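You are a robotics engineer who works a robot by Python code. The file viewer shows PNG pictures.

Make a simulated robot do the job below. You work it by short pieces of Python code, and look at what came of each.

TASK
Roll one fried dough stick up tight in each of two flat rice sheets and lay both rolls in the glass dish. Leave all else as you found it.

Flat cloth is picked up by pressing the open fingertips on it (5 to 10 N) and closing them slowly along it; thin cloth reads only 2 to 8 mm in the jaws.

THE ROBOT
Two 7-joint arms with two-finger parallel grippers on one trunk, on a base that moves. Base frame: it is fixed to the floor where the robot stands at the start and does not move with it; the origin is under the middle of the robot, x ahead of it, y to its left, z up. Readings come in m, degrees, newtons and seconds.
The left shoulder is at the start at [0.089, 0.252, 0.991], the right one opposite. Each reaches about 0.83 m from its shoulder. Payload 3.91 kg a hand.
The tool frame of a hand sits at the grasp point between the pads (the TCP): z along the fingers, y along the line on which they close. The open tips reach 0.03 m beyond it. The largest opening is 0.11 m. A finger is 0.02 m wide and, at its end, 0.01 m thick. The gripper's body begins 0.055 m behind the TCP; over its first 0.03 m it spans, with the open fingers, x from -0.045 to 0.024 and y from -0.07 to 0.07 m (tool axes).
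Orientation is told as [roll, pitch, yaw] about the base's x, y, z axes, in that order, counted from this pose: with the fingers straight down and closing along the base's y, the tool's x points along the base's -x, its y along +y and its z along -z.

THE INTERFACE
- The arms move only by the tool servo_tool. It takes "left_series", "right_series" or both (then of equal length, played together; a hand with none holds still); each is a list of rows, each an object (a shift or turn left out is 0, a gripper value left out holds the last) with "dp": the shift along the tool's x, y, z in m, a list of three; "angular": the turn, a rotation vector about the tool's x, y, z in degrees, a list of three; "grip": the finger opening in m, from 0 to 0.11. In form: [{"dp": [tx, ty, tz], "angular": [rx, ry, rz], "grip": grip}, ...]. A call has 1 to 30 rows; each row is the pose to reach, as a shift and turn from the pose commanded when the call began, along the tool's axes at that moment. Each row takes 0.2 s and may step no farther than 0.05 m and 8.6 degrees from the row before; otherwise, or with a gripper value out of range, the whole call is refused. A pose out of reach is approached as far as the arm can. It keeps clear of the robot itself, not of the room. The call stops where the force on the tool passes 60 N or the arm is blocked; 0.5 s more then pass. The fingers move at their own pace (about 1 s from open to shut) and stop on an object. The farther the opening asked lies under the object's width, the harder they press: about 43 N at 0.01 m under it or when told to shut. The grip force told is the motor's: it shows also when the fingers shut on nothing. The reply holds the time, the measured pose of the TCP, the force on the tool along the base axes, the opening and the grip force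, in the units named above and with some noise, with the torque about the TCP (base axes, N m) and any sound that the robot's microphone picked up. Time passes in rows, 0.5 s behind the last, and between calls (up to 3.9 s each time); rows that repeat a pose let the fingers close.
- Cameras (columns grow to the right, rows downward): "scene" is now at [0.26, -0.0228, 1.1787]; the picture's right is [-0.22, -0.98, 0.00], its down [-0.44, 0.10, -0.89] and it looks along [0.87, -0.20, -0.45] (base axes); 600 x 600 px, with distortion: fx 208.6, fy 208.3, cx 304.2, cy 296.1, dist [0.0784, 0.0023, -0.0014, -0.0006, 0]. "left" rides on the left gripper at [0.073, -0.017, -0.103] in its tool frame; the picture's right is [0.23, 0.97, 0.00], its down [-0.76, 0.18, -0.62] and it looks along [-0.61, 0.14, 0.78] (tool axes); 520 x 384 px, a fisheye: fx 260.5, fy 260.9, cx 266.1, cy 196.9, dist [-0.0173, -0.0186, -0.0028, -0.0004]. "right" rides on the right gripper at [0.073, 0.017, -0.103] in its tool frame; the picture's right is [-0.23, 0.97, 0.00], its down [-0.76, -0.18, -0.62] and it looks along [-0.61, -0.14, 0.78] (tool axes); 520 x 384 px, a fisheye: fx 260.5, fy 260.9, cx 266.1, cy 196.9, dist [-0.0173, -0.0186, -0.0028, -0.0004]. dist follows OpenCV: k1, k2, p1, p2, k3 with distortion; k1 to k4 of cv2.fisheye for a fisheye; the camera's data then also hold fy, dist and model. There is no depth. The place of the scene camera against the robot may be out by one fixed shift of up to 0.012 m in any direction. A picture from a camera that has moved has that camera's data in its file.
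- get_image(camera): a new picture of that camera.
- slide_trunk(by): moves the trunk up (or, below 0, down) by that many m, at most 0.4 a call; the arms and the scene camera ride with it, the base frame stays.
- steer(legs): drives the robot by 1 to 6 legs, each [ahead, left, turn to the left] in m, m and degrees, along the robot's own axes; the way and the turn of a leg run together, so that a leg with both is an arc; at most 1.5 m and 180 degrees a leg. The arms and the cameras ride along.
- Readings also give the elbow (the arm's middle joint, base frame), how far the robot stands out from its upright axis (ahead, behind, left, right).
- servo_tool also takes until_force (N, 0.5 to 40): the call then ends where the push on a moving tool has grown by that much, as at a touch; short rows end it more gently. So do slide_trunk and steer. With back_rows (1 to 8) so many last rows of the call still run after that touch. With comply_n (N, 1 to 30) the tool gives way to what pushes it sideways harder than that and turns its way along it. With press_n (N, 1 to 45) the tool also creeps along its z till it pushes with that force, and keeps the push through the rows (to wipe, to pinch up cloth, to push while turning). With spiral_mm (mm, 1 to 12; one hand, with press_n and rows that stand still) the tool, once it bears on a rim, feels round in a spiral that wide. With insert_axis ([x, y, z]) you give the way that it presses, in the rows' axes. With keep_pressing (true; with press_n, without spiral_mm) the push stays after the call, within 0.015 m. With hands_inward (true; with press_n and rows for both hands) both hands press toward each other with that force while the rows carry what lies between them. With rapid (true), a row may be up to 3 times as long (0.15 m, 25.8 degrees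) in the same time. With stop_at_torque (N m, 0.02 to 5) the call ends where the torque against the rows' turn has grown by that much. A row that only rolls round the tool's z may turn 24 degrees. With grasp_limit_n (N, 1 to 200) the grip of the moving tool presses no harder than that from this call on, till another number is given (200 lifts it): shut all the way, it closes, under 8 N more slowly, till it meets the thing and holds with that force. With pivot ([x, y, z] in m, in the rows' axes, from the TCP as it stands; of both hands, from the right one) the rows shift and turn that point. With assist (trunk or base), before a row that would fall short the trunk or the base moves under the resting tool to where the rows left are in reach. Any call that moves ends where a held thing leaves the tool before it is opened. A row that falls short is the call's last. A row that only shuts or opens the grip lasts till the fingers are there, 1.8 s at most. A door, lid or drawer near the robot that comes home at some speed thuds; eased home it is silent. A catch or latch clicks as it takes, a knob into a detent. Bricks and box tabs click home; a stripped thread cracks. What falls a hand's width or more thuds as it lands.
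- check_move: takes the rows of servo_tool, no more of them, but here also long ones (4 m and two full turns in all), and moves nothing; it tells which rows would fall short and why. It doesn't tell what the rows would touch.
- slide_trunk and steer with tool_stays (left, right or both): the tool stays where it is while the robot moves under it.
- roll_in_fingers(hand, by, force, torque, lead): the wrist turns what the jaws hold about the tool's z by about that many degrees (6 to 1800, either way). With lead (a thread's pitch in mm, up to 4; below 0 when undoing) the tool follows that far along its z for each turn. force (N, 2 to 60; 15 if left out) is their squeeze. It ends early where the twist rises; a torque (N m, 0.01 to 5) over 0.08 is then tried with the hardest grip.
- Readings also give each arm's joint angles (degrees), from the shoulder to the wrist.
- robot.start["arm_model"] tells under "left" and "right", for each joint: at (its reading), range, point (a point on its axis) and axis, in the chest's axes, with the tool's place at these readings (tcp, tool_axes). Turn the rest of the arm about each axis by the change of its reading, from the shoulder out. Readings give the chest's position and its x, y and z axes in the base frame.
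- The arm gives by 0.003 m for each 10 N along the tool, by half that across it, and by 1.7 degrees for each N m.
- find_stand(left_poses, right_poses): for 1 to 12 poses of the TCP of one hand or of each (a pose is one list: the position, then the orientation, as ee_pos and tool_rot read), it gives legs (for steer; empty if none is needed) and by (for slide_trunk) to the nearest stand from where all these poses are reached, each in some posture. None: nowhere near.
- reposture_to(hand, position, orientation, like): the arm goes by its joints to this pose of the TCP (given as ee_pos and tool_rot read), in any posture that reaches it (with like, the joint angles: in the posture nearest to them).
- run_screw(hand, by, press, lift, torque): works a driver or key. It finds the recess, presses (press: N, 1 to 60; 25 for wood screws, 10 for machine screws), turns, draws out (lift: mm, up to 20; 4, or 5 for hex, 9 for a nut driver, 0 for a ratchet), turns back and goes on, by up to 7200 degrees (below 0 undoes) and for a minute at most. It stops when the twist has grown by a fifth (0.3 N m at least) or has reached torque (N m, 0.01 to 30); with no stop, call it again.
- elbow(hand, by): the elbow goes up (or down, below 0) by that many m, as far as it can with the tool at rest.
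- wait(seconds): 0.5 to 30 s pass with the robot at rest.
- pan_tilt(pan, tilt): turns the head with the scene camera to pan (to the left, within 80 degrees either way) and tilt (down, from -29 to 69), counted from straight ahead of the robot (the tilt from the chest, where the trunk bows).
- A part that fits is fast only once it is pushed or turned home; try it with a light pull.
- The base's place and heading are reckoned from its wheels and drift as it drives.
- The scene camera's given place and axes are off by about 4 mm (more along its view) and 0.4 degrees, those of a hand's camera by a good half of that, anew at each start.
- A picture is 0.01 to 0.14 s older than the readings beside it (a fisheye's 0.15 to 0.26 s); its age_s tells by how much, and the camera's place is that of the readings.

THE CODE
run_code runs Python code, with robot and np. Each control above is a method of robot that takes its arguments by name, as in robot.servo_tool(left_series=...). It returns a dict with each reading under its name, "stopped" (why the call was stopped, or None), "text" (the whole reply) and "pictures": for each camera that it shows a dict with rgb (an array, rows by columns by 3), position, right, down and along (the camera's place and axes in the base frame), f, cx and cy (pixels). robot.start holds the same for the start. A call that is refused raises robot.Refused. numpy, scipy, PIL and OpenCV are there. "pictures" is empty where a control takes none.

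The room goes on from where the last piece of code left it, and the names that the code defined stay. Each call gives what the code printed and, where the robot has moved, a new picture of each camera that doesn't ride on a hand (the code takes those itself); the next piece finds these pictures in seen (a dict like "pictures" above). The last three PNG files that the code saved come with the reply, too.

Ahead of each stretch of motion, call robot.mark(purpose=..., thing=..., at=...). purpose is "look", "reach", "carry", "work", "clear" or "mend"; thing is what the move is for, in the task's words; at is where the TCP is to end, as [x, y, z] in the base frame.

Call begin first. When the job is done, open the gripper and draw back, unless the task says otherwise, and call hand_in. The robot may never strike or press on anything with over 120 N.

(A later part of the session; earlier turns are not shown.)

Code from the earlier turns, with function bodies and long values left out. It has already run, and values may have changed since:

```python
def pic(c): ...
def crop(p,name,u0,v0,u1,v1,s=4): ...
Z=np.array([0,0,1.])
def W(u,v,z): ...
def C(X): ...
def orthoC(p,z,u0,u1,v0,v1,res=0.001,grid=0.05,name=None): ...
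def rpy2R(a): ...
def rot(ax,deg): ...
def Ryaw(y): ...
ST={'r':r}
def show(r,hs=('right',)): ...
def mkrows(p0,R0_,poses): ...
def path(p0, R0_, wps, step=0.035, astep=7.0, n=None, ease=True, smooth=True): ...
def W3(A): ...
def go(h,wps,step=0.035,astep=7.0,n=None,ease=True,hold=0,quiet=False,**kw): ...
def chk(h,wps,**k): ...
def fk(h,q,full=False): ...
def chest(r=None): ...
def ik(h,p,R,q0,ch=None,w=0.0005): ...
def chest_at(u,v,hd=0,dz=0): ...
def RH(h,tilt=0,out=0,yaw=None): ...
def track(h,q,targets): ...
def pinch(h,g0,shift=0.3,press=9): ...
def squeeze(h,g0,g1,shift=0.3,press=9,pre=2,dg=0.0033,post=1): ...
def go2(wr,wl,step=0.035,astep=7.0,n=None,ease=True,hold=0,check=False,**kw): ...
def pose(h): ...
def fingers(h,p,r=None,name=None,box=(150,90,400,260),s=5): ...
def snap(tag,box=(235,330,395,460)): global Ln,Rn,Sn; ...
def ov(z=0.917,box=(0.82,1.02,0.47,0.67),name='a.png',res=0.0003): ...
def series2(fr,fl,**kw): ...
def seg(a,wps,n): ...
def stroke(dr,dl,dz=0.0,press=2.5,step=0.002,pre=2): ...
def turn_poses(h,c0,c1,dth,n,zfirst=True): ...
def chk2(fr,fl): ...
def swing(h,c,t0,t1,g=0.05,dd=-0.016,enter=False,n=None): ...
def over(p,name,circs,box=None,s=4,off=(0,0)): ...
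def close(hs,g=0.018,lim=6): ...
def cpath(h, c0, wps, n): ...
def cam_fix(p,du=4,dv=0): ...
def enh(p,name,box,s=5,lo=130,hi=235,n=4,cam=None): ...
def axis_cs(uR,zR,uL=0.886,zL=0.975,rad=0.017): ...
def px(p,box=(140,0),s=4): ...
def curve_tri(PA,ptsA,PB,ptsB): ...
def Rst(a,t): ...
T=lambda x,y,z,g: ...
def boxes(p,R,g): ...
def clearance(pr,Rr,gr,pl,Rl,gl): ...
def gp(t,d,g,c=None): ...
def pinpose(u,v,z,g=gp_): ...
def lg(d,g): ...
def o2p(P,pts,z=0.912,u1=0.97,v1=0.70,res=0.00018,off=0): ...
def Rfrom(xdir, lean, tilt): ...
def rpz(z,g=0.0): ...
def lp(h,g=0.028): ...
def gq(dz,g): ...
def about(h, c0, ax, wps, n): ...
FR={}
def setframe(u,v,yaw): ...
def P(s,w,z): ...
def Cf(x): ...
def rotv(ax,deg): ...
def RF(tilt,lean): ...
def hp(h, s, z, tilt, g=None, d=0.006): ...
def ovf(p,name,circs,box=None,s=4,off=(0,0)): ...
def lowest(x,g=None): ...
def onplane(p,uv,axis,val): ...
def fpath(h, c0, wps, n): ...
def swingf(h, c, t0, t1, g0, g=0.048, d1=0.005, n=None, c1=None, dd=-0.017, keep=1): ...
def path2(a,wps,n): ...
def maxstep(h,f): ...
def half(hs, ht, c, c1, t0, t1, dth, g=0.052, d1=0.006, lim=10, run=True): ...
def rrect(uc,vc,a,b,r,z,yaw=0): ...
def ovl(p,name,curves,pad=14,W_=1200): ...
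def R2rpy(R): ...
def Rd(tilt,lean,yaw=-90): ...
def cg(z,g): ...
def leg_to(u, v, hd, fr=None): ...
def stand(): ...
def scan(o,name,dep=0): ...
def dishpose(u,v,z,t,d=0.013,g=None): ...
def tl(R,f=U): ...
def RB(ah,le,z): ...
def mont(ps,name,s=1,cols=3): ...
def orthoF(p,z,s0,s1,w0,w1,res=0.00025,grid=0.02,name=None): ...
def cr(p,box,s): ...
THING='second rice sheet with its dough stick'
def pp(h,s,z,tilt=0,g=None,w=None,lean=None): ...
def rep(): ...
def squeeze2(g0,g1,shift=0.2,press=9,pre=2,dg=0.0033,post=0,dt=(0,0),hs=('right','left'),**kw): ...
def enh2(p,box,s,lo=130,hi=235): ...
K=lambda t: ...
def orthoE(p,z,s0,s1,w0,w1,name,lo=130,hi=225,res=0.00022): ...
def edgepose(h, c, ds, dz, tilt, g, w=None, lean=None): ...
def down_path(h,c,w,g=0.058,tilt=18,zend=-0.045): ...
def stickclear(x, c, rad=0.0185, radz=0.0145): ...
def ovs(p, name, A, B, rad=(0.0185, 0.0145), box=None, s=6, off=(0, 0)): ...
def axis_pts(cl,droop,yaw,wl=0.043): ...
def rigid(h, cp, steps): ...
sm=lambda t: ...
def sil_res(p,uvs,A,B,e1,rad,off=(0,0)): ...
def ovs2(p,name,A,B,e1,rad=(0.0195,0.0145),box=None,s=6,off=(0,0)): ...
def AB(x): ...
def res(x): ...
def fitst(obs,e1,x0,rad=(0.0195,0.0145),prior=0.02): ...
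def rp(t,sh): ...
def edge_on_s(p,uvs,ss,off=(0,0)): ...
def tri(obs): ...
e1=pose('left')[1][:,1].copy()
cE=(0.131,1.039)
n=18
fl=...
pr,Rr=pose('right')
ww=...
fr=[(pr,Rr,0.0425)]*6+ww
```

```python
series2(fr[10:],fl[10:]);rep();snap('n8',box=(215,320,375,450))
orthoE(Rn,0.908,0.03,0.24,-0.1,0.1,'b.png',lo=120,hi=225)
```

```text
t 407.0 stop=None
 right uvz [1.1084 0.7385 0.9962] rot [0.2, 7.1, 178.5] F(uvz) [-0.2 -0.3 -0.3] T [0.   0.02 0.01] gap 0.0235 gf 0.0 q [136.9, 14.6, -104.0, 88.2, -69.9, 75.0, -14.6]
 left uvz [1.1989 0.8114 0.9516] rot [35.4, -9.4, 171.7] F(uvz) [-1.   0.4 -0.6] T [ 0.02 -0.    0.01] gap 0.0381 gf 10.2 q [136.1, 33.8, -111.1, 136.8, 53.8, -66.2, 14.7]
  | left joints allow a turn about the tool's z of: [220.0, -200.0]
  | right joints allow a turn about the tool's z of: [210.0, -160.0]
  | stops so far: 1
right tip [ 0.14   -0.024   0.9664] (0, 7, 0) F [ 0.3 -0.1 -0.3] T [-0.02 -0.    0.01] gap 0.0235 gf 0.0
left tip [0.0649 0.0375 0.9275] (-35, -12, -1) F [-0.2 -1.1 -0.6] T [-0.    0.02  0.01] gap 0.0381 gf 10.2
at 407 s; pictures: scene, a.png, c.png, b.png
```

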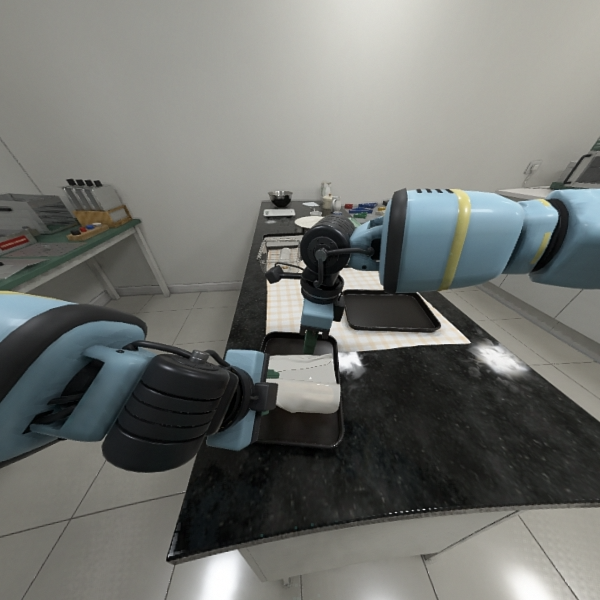

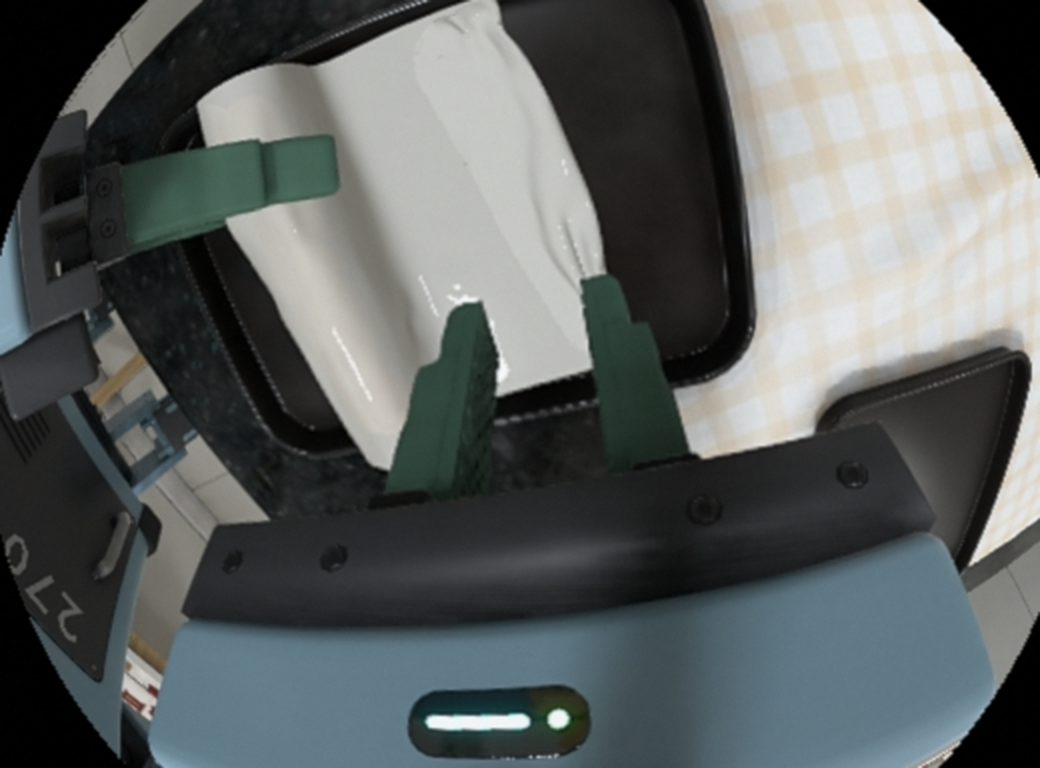

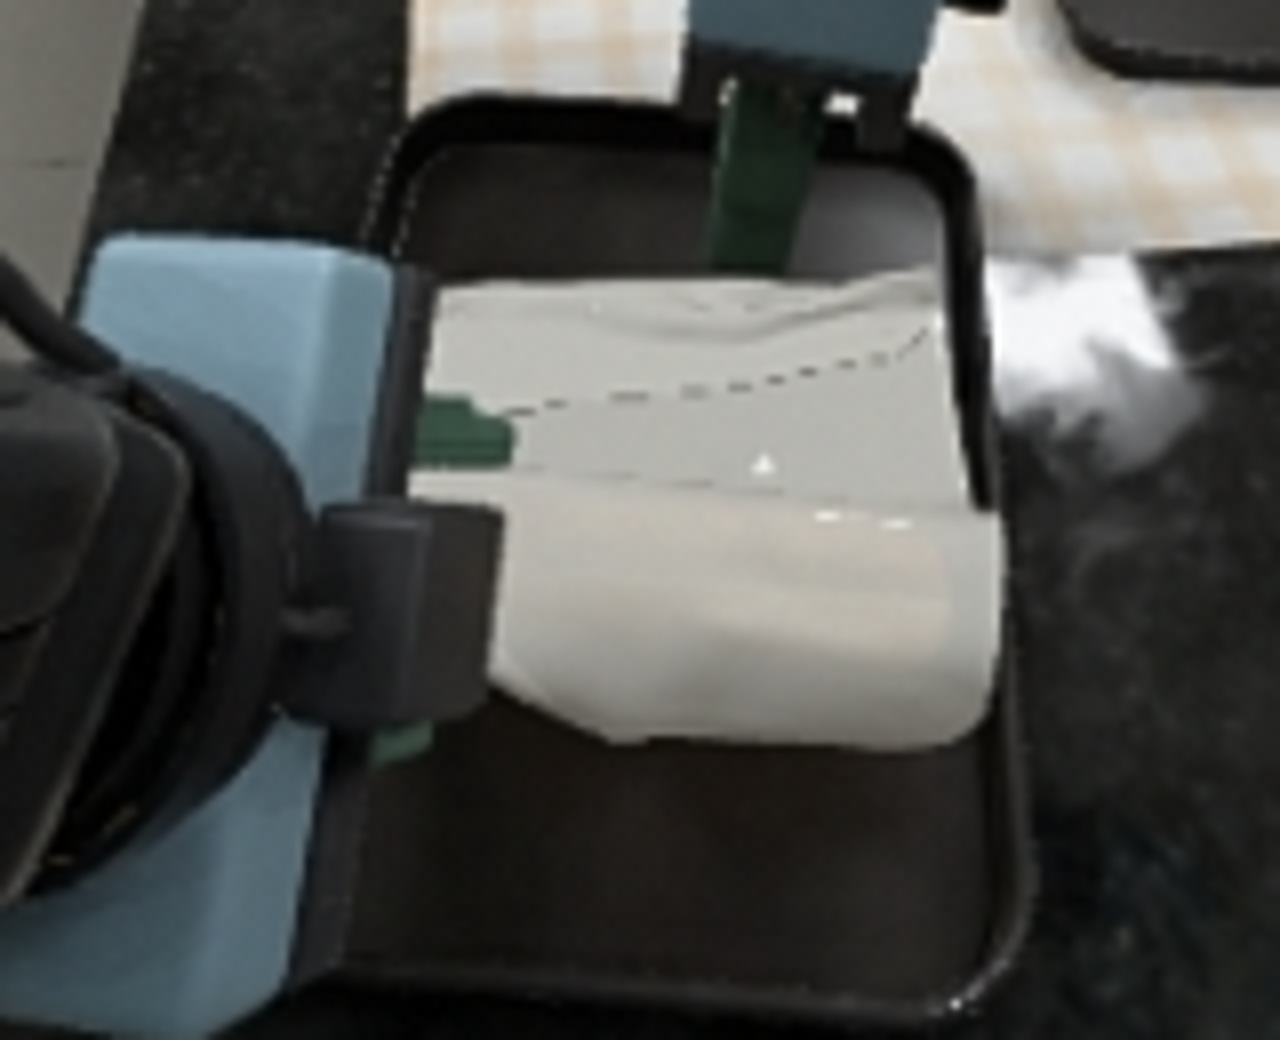

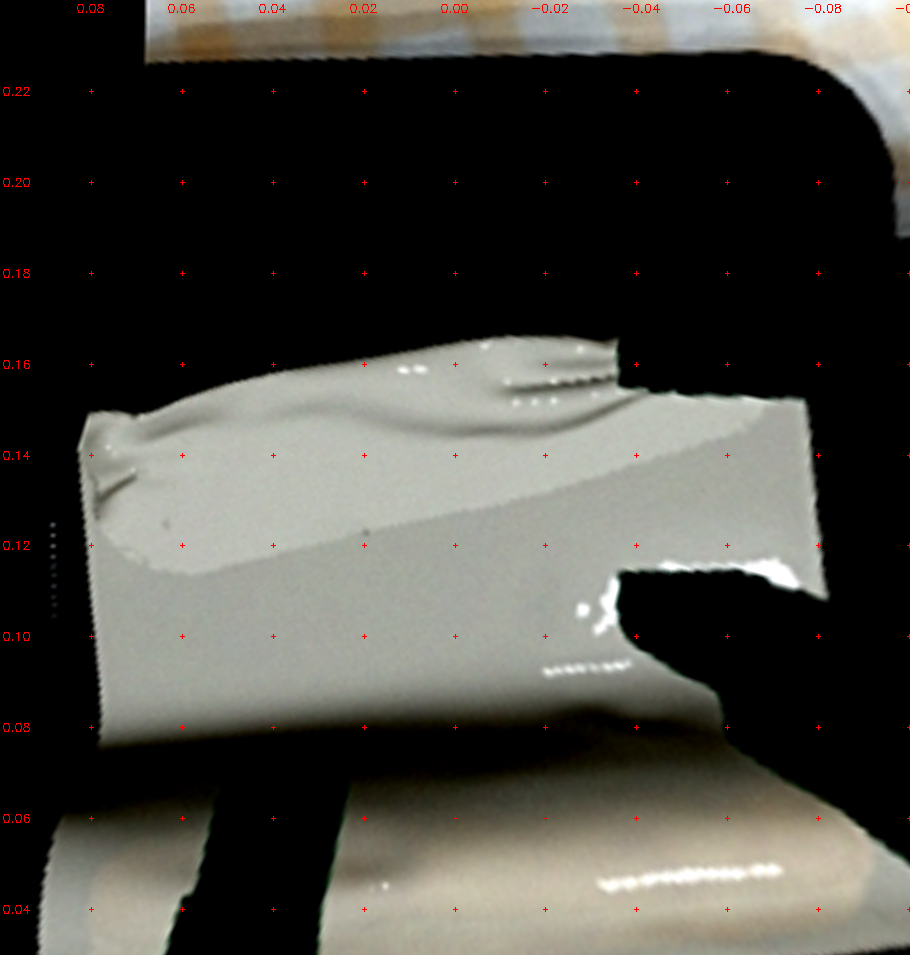

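```python
pl,Rl=pose('left')
for w_,l_,s_ in [(0.0,2,0.118),(-0.01,2,0.12),(0.005,7,0.117),(0.015,12,0.115),(-0.005,5,0.118)]:
    x_=pp('right',s_,0.908,-2,0.018,w=w_,lean=l_);print(w_,l_,clearance(*x_,pl,Rl,0.038));chk('right',[x_])
enh(Ln,'a.png',(200,0,420,200),s=5,lo=110,hi=225)
orthoE(Sn,0.908,0.03,0.24,-0.1,0.1,'b.png',lo=120,hi=225)
```

```text
0.0 2 (np.float64(0.0), 1, 0)
every row is in reach
-0.01 2 (np.float64(0.0), 1, 0)
every row is in reach
0.005 7 (np.float64(0.0), 1, 0)
every row is in reach
0.015 12 (np.float64(0.0), 0, 0)
every row is in reach
-0.005 5 (np.float64(0.0), 1, 0)
every row is in reach
at 407 s; pictures: scene, a.png, b.png
```

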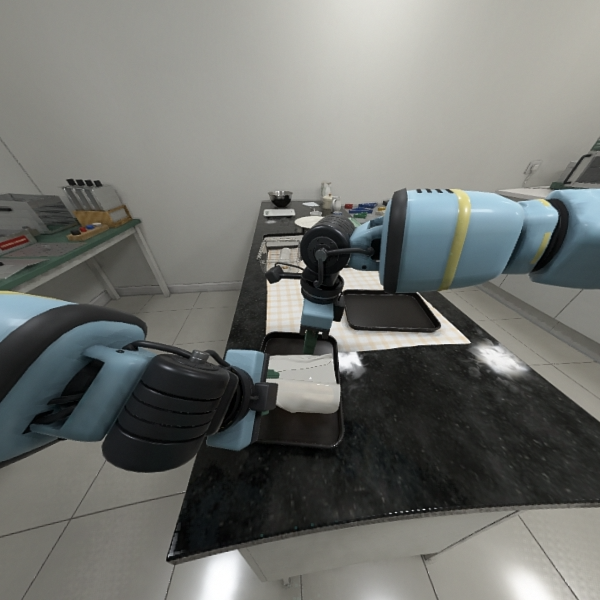

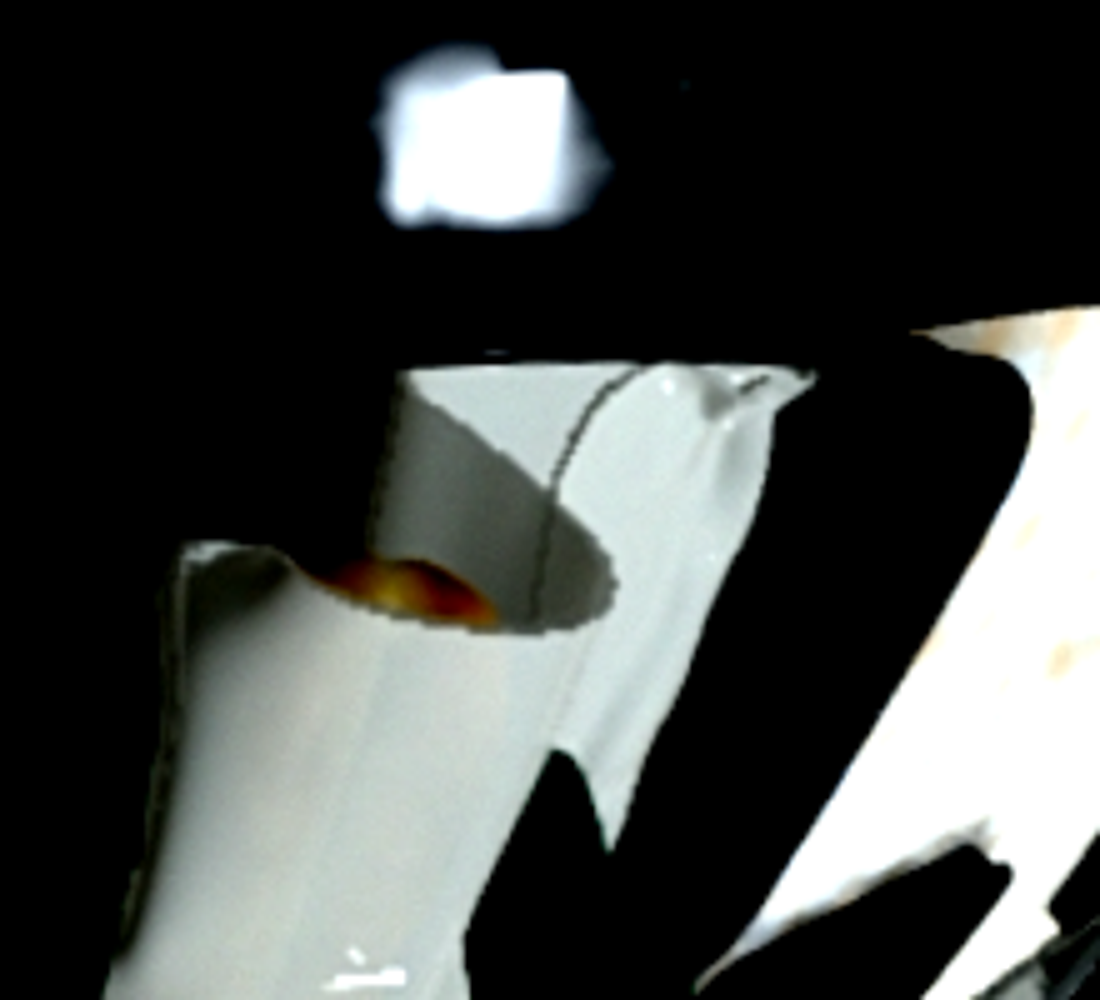

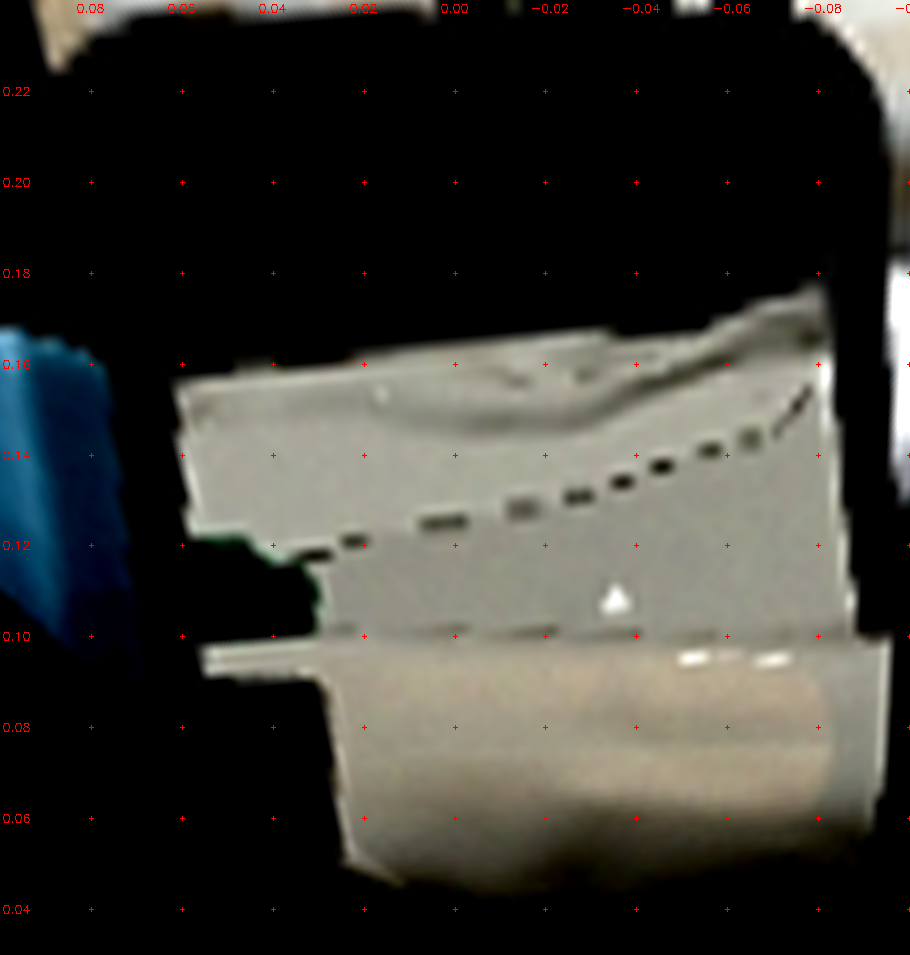

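```python
def ipose(w,lean,yaw,tilt,g,ov=0.002,z=0.9085):
    # front fingertip's inner edge ov beyond the lip's edge
    R=rotv(Z,yaw)@RF(tilt,lean);se=0.125-0.2*w
    tip=P(se+ov,w,z)-R[:,1]*g/2
    return (tip-0.03*R[:,2],R,g)
for w_,l_,y_,t_,g_ in [(-0.005,5,12,-2,0.012),(-0.01,5,12,-2,0.012),(-0.015,3,10,-2,0.012),(0,10,12,-2,0.012),(0.005,12,12,-2,0.012),(0.005,14,8,-2,0.012),(0.0,3,8,15,0.012),(0.01,3,8,20,0.012),(0.02,5,8,25,0.012),(0.03,0,6,30,0.012)]:
    x_=ipose(w_,l_,y_,t_,g_);print(w_,l_,y_,t_,clearance(*x_,pl,Rl,0.038),Cf(x_[0]))
```

```text
-0.005 5 12 -2 (np.float64(0.0091), 1, 0) [ 0.1217 -0.009   0.9382]
-0.01 5 12 -2 (np.float64(0.014), 1, 0) [ 0.1227 -0.014   0.9382]
-0.015 3 10 -2 (np.float64(0.0126), 1, 0) [ 0.1233 -0.0178  0.9382]
0 10 12 -2 (np.float64(0.0154), 1, 0) [ 0.1212 -0.0066  0.9378]
0.005 12 12 -2 (np.float64(0.015), 1, 0) [ 0.1204 -0.0026  0.9376]
0.005 14 8 -2 (np.float64(0.0155), 1, 0) [ 0.1201 -0.0032  0.9374]
0.0 3 8 15 (np.float64(0.0121), 0, 0) [ 0.1292 -0.0013  0.939 ]
0.01 3 8 20 (np.float64(0.0177), 0, 0) [0.1298 0.0091 0.9387]
0.02 5 8 25 (np.float64(0.0163), 6, 3) [0.1305 0.0184 0.9381]
0.03 0 6 30 (np.float64(0.0146), 6, 3) [0.1308 0.031  0.9375]
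at 407 s; pictures: none, as the robot has not moved
```

```python
def epose(s,w,z,tilt=22,lean=2,yaw=7,g=0.008):
    R=rotv(Z,yaw)@RF(tilt,lean);tip=P(s,w,z)-R[:,1]*(g/2+0.01);return (tip-0.03*R[:,2],R,g)
pr,Rr=pose('right')
fr=path(pr,Rr,[epose(0.142,0.003,0.94,16,4,5),epose(0.1285,0.015,0.915)],n=6)
print([float(clearance(*x_,pl,Rl,0.038)[0]) for x_ in fr],maxstep('right',fr),[stickclear(x_,(0.06,0.933),0.02,0.02) for x_ in fr])
xe=epose(0.1285,0.015,0.907);print(clearance(*xe,pl,Rl,0.038))
if chk2(fr+[xe,epose(0.16,0.019,0.907),epose(0.19,0.023,0.907)],None):
    robot.mark(purpose='reach',thing='folded edge of the second rice sheet',at=xe[0].tolist())
    series2(fr,None)
    series2([epose(0.1285,0.015,z_) for z_ in (0.911,0.908,0.905,0.903)],None,until_force=2.5);rep()
    p_,R_=rpy2R(ST['r']['right_tool_rot']),None
    snap('n9',box=(215,320,375,450))
    pr,Rr=pose('right');print('edge',Cf(pr+0.03*Rr[:,2]+0.014*Rr[:,1]))
    orthoE(Rn,0.908,0.06,0.22,-0.09,0.09,'b.png',lo=120,hi=225)
```

```text
[0.021, 0.0182, 0.0147, 0.0142, 0.0124, 0.013] [0.016 5.225] [0.0527, 0.0499, 0.044, 0.0368, 0.0283, 0.0223]
(np.float64(0.0157), 6, 3)
every row is in reach
t 408.6 stop=None
 right uvz [1.1534 0.7414 0.9473] rot [-21.9, 1.9, -174.8] F(uvz) [-0.3  0.2 -0.4] T [ 0.01 -0.    0.01] gap 0.0072 gf 0.0 q [125.5, -0.8, -102.4, 60.6, -57.8, 92.9, -32.3]
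 left uvz [1.199  0.8113 0.9519] rot [35.4, -9.3, 171.7] F(uvz) [ 0.1 -0.4  0. ] T [ 0.01 -0.02 -0.04] gap 0.0381 gf 9.7 q [136.2, 33.8, -111.1, 136.8, 53.8, -66.2, 14.7]
  | right joints allow a turn about the tool's z of: [210.0, -140.0]
  | stops so far: 1
t 410.1 stop=stopped in row 4 (right hand): the force on the tool changed by as much as was asked; the commanded pose now lies on the row's line, as far along as the tool got
 right uvz [1.1509 0.7424 0.9391] rot [-21.9, 1.9, -174.9] F(uvz) [ 0.2 -0.6  1. ] T [-0.02 -0.03  0.03] gap 0.0072 gf 0.1 q [124.8, -0.5, -102.7, 60.8, -58.4, 92.2, -32.6]
 left uvz [1.199  0.8113 0.9518] rot [35.4, -9.4, 171.7] F(uvz) [ 0.3  0.1 -0.4] T [ 0.01  0.01 -0.01] gap 0.0381 gf 10.1 q [136.2, 33.9, -111.1, 136.8, 53.8, -66.2, 14.7]
  | right joints allow a turn about the tool's z of: [220.0, -140.0]
  | stops so far: 1
  | stopped in row 4 (right hand): the force on the tool changed by as much as was asked; the commanded pose now lies on the row's line, as far along as the tool got
right tip [0.1152 0.0124 0.9113] (22, -1, 7) F [0.6 0.3 1. ] T [ 0.03 -0.01  0.03] gap 0.0072 gf 0.1
left tip [0.0649 0.0376 0.9277] (-35, -12, -1) F [-0.2  0.3 -0.4] T [-0.01  0.01 -0.01] gap 0.0381 gf 10.1
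edge [0.1281 0.014  0.9061]
at 410 s; pictures: scene, a.png, c.png, b.png
```

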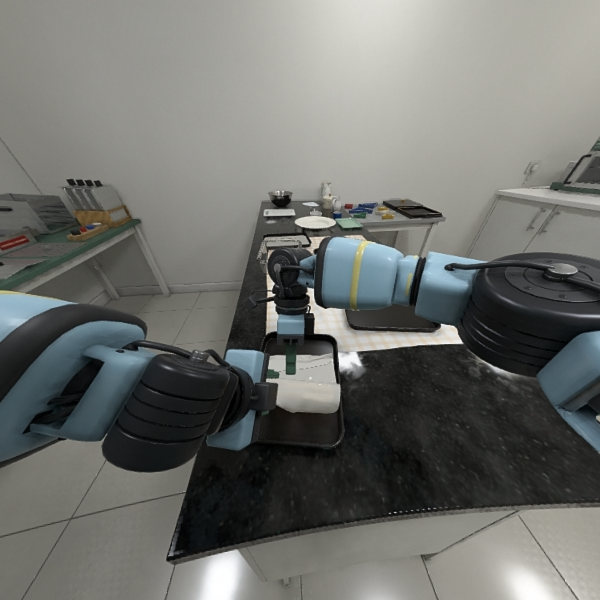

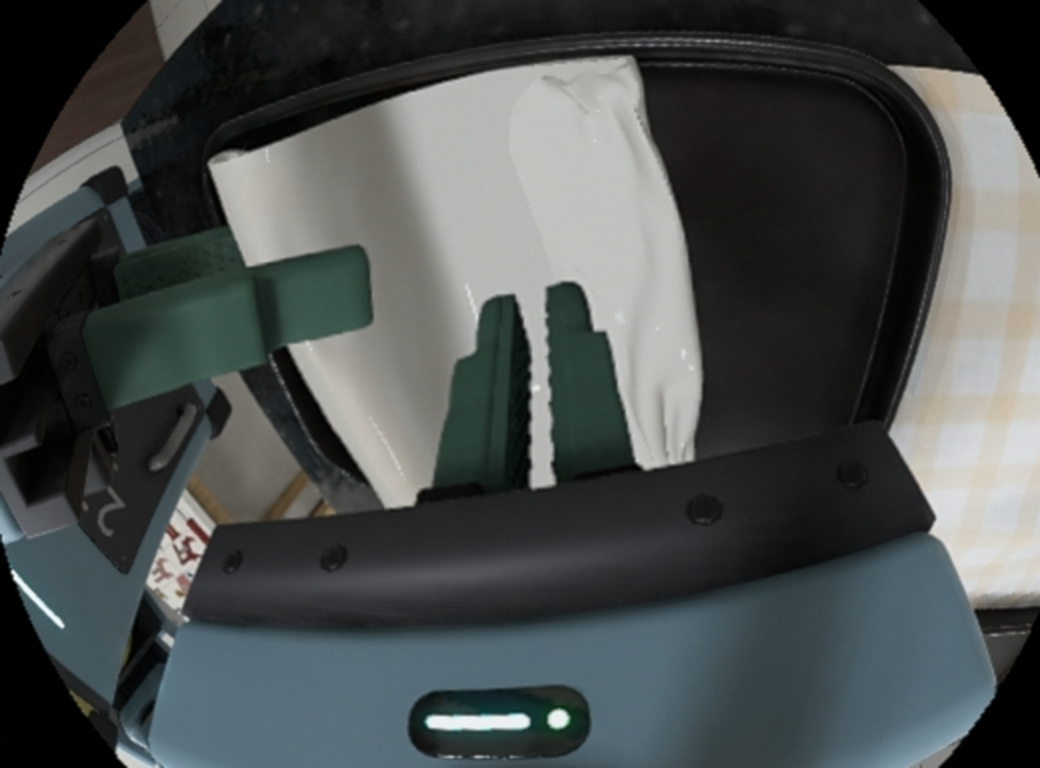

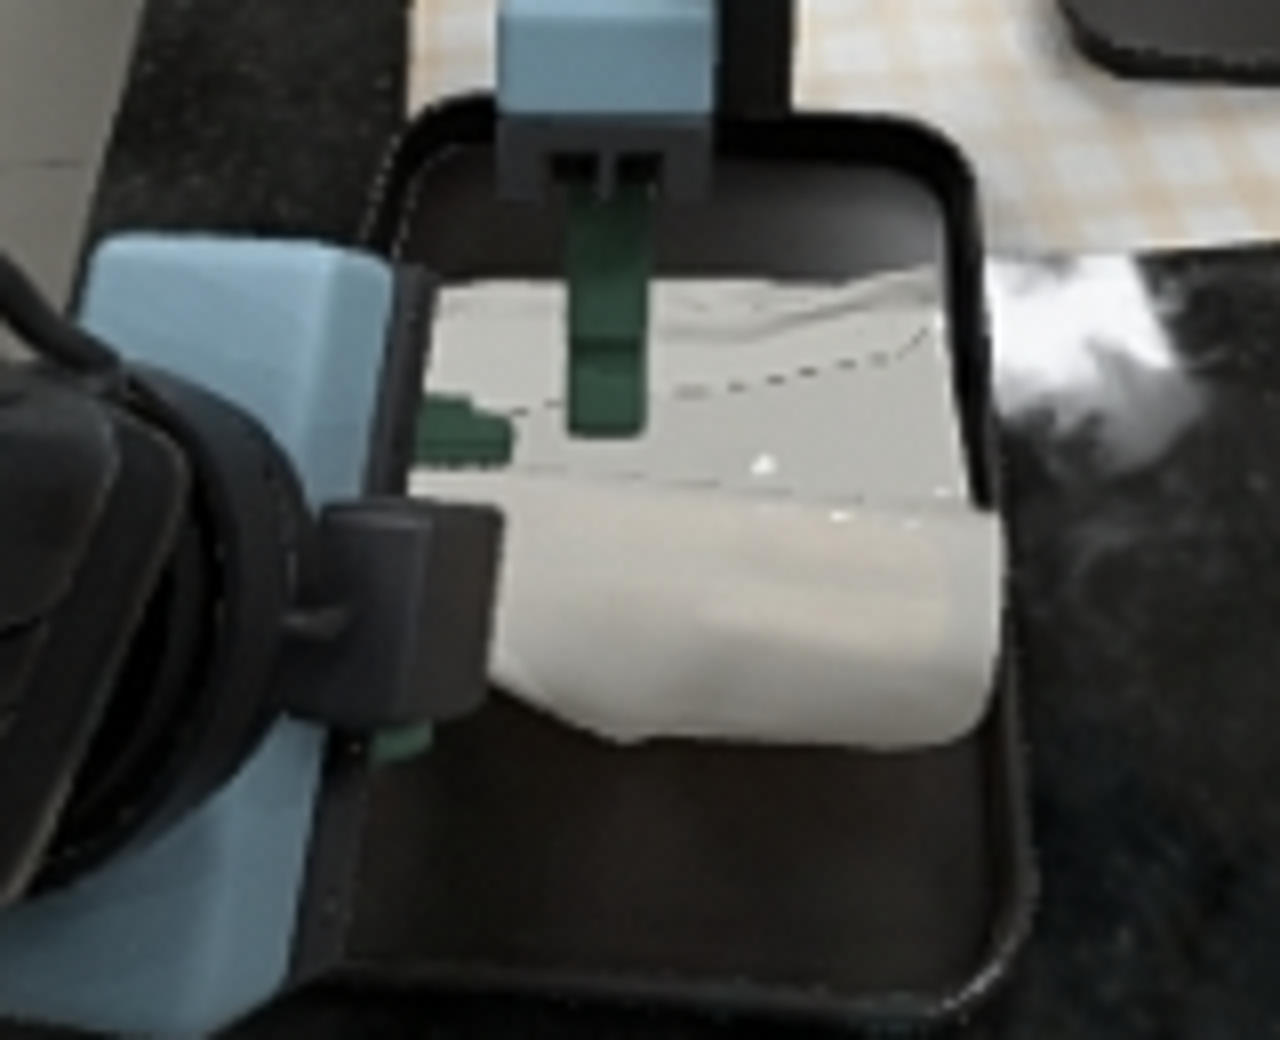

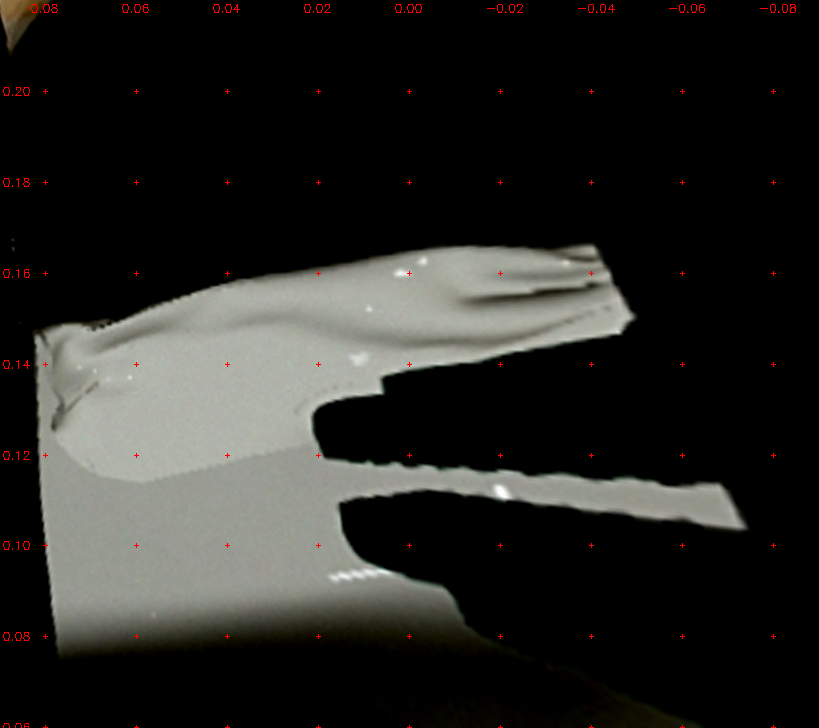

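```python
def drag(dist,n,press=3.5,yaw=6,**kw):
    pr,Rr=pose('right');d=rotv(Z,yaw)@FR['f']
    f=[(pr,Rr)]+[(pr+d*dist*k/n,Rr) for k in range(1,n+1)]
    robot.mark(purpose='work',thing='folded edge of the second rice sheet (roll it flat)',at=f[-1][0].tolist())
    series2(f,None,press_n=press,insert_axis=(Rr.T@(-Z)).tolist(),**kw);rep()
    pr,Rr=pose('right');print('edge',Cf(pr+0.03*Rr[:,2]+0.014*Rr[:,1]))
drag(0.03,6,keep_pressing=True)
snap('n10',box=(215,320,375,450));orthoE(Rn,0.908,0.06,0.22,-0.09,0.09,'b.png',lo=120,hi=225)
```

```text
t 411.9 stop=None
 right uvz [1.1458 0.7118 0.9385] rot [-22.0, 2.0, -174.8] F(uvz) [0.3 1.7 4.5] T [0.07 0.03 0.01] gap 0.0073 gf 0.1 q [123.3, -5.2, -102.8, 47.8, -59.0, 96.3, -39.6]
 left uvz [1.1991 0.8116 0.9519] rot [35.4, -9.3, 171.7] F(uvz) [-0.  -0.6 -0.2] T [ 0.01 -0.02 -0.02] gap 0.0381 gf 9.7 q [136.2, 33.8, -111.1, 136.8, 53.8, -66.2, 14.7]
  | right joints allow a turn about the tool's z of: [220.0, -130.0]
  | stops so far: 1
right tip [0.146  0.0145 0.9107] (22, -1, 7) F [-1.7 -0.1  4.5] T [-0.04  0.06  0.01] gap 0.0073 gf 0.1
left tip [0.0646 0.0376 0.9278] (-35, -12, -1) F [ 0.6  0.1 -0.2] T [ 0.02  0.01 -0.02] gap 0.0381 gf 9.7
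edge [0.1589 0.0161 0.9043]
at 412 s; pictures: scene, a.png, c.png, b.png
```

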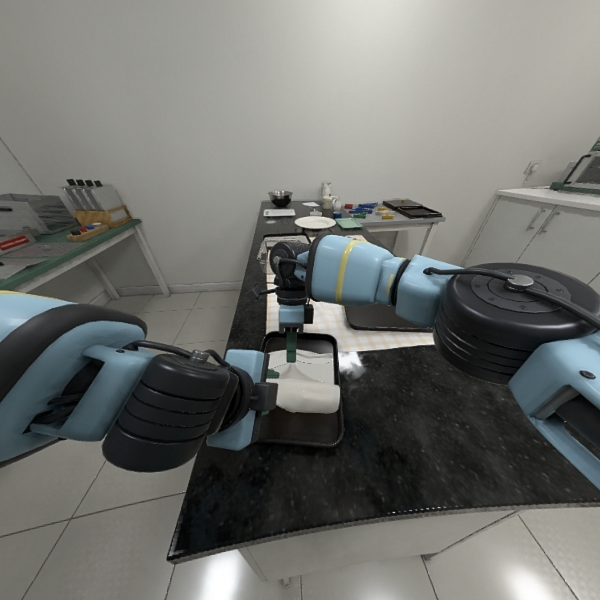

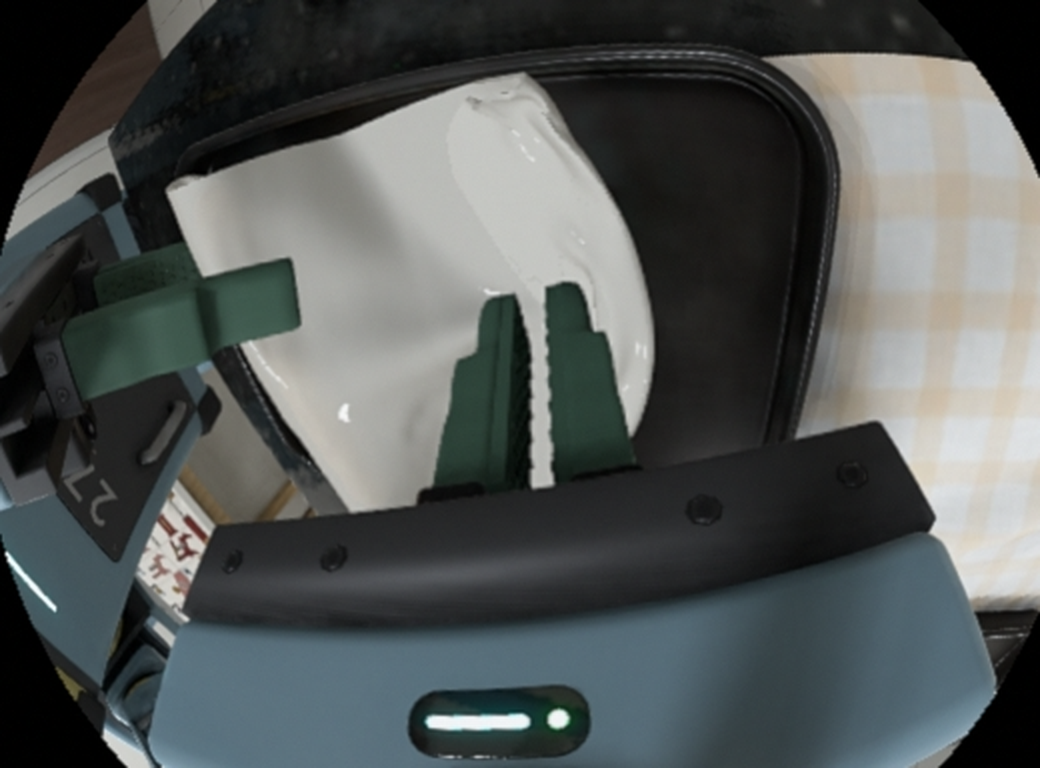

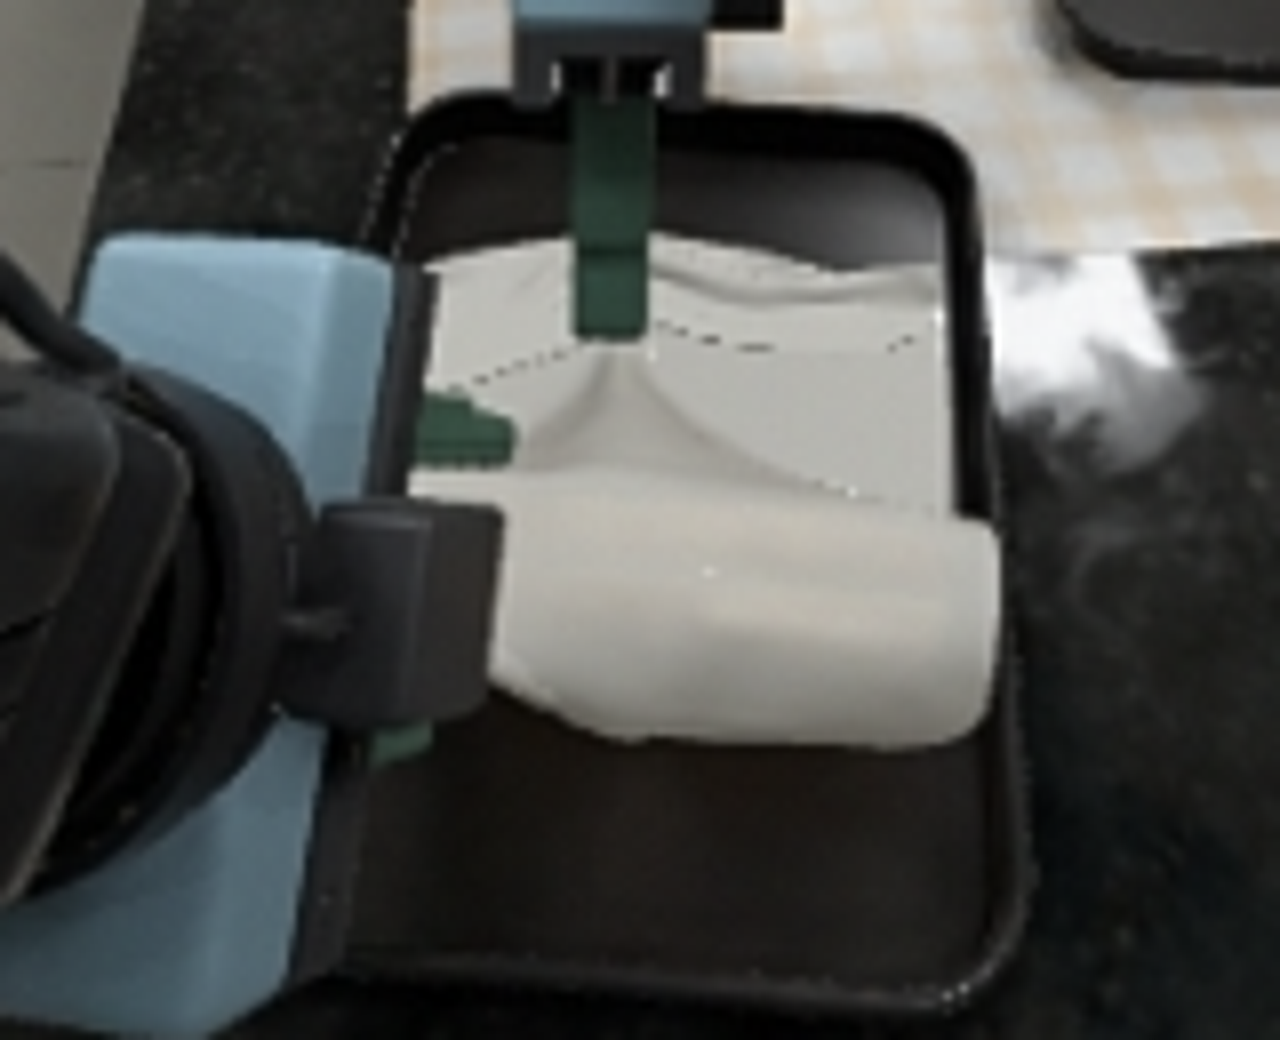

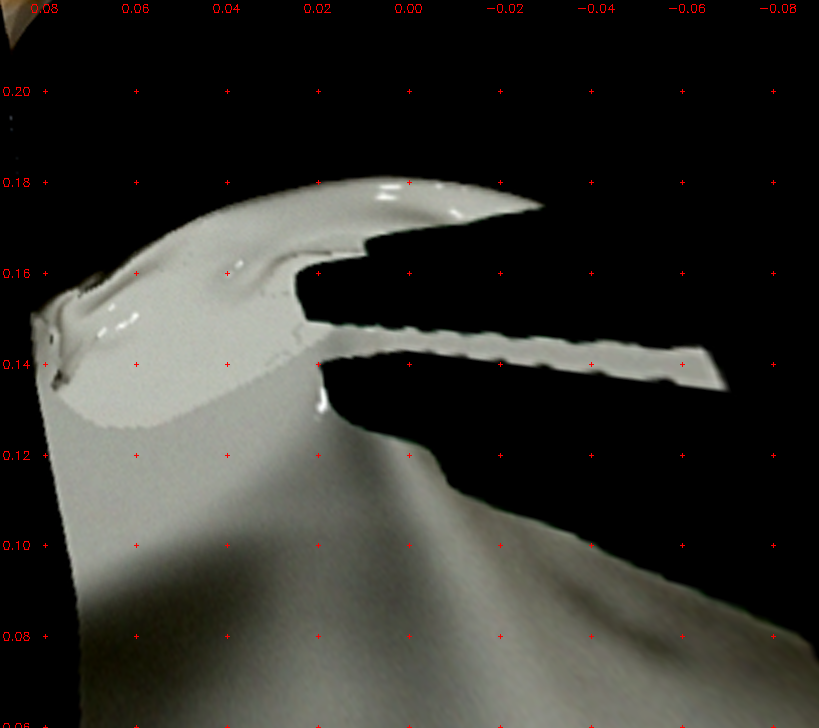

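```python
drag(0.03,6,press=3,keep_pressing=True)
snap('n11',box=(215,320,375,450));orthoE(Rn,0.908,0.06,0.23,-0.09,0.09,'b.png',lo=120,hi=225)
```

```text
t 413.9 stop=None
 right uvz [1.1419 0.6838 0.9386] rot [-22.0, 2.0, -174.9] F(uvz) [-0.   2.7  2.9] T [0.08 0.05 0.  ] gap 0.0073 gf 0.2 q [121.2, -13.4, -103.6, 27.5, -60.4, 101.9, -50.1]
 left uvz [1.1992 0.8114 0.9519] rot [35.4, -9.3, 171.7] F(uvz) [-0.7  0.6 -0.2] T [ 0.01 -0.04  0.01] gap 0.0381 gf 10.2 q [136.2, 33.8, -111.1, 136.8, 53.8, -66.2, 14.7]
  | right joints allow a turn about the tool's z of: [120.0, -120.0]
  | stops so far: 1
right tip [0.1742 0.0172 0.9108] (22, 0, 7) F [-2.6 -0.6  2.9] T [-0.07  0.07  0.  ] gap 0.0073 gf 0.2
left tip [0.0648 0.0377 0.9278] (-35, -12, -1) F [-0.4 -0.8 -0.2] T [0.04 0.02 0.01] gap 0.0381 gf 10.2
edge [0.1873 0.0189 0.9049]
at 414 s; pictures: scene, a.png, c.png, b.png
```

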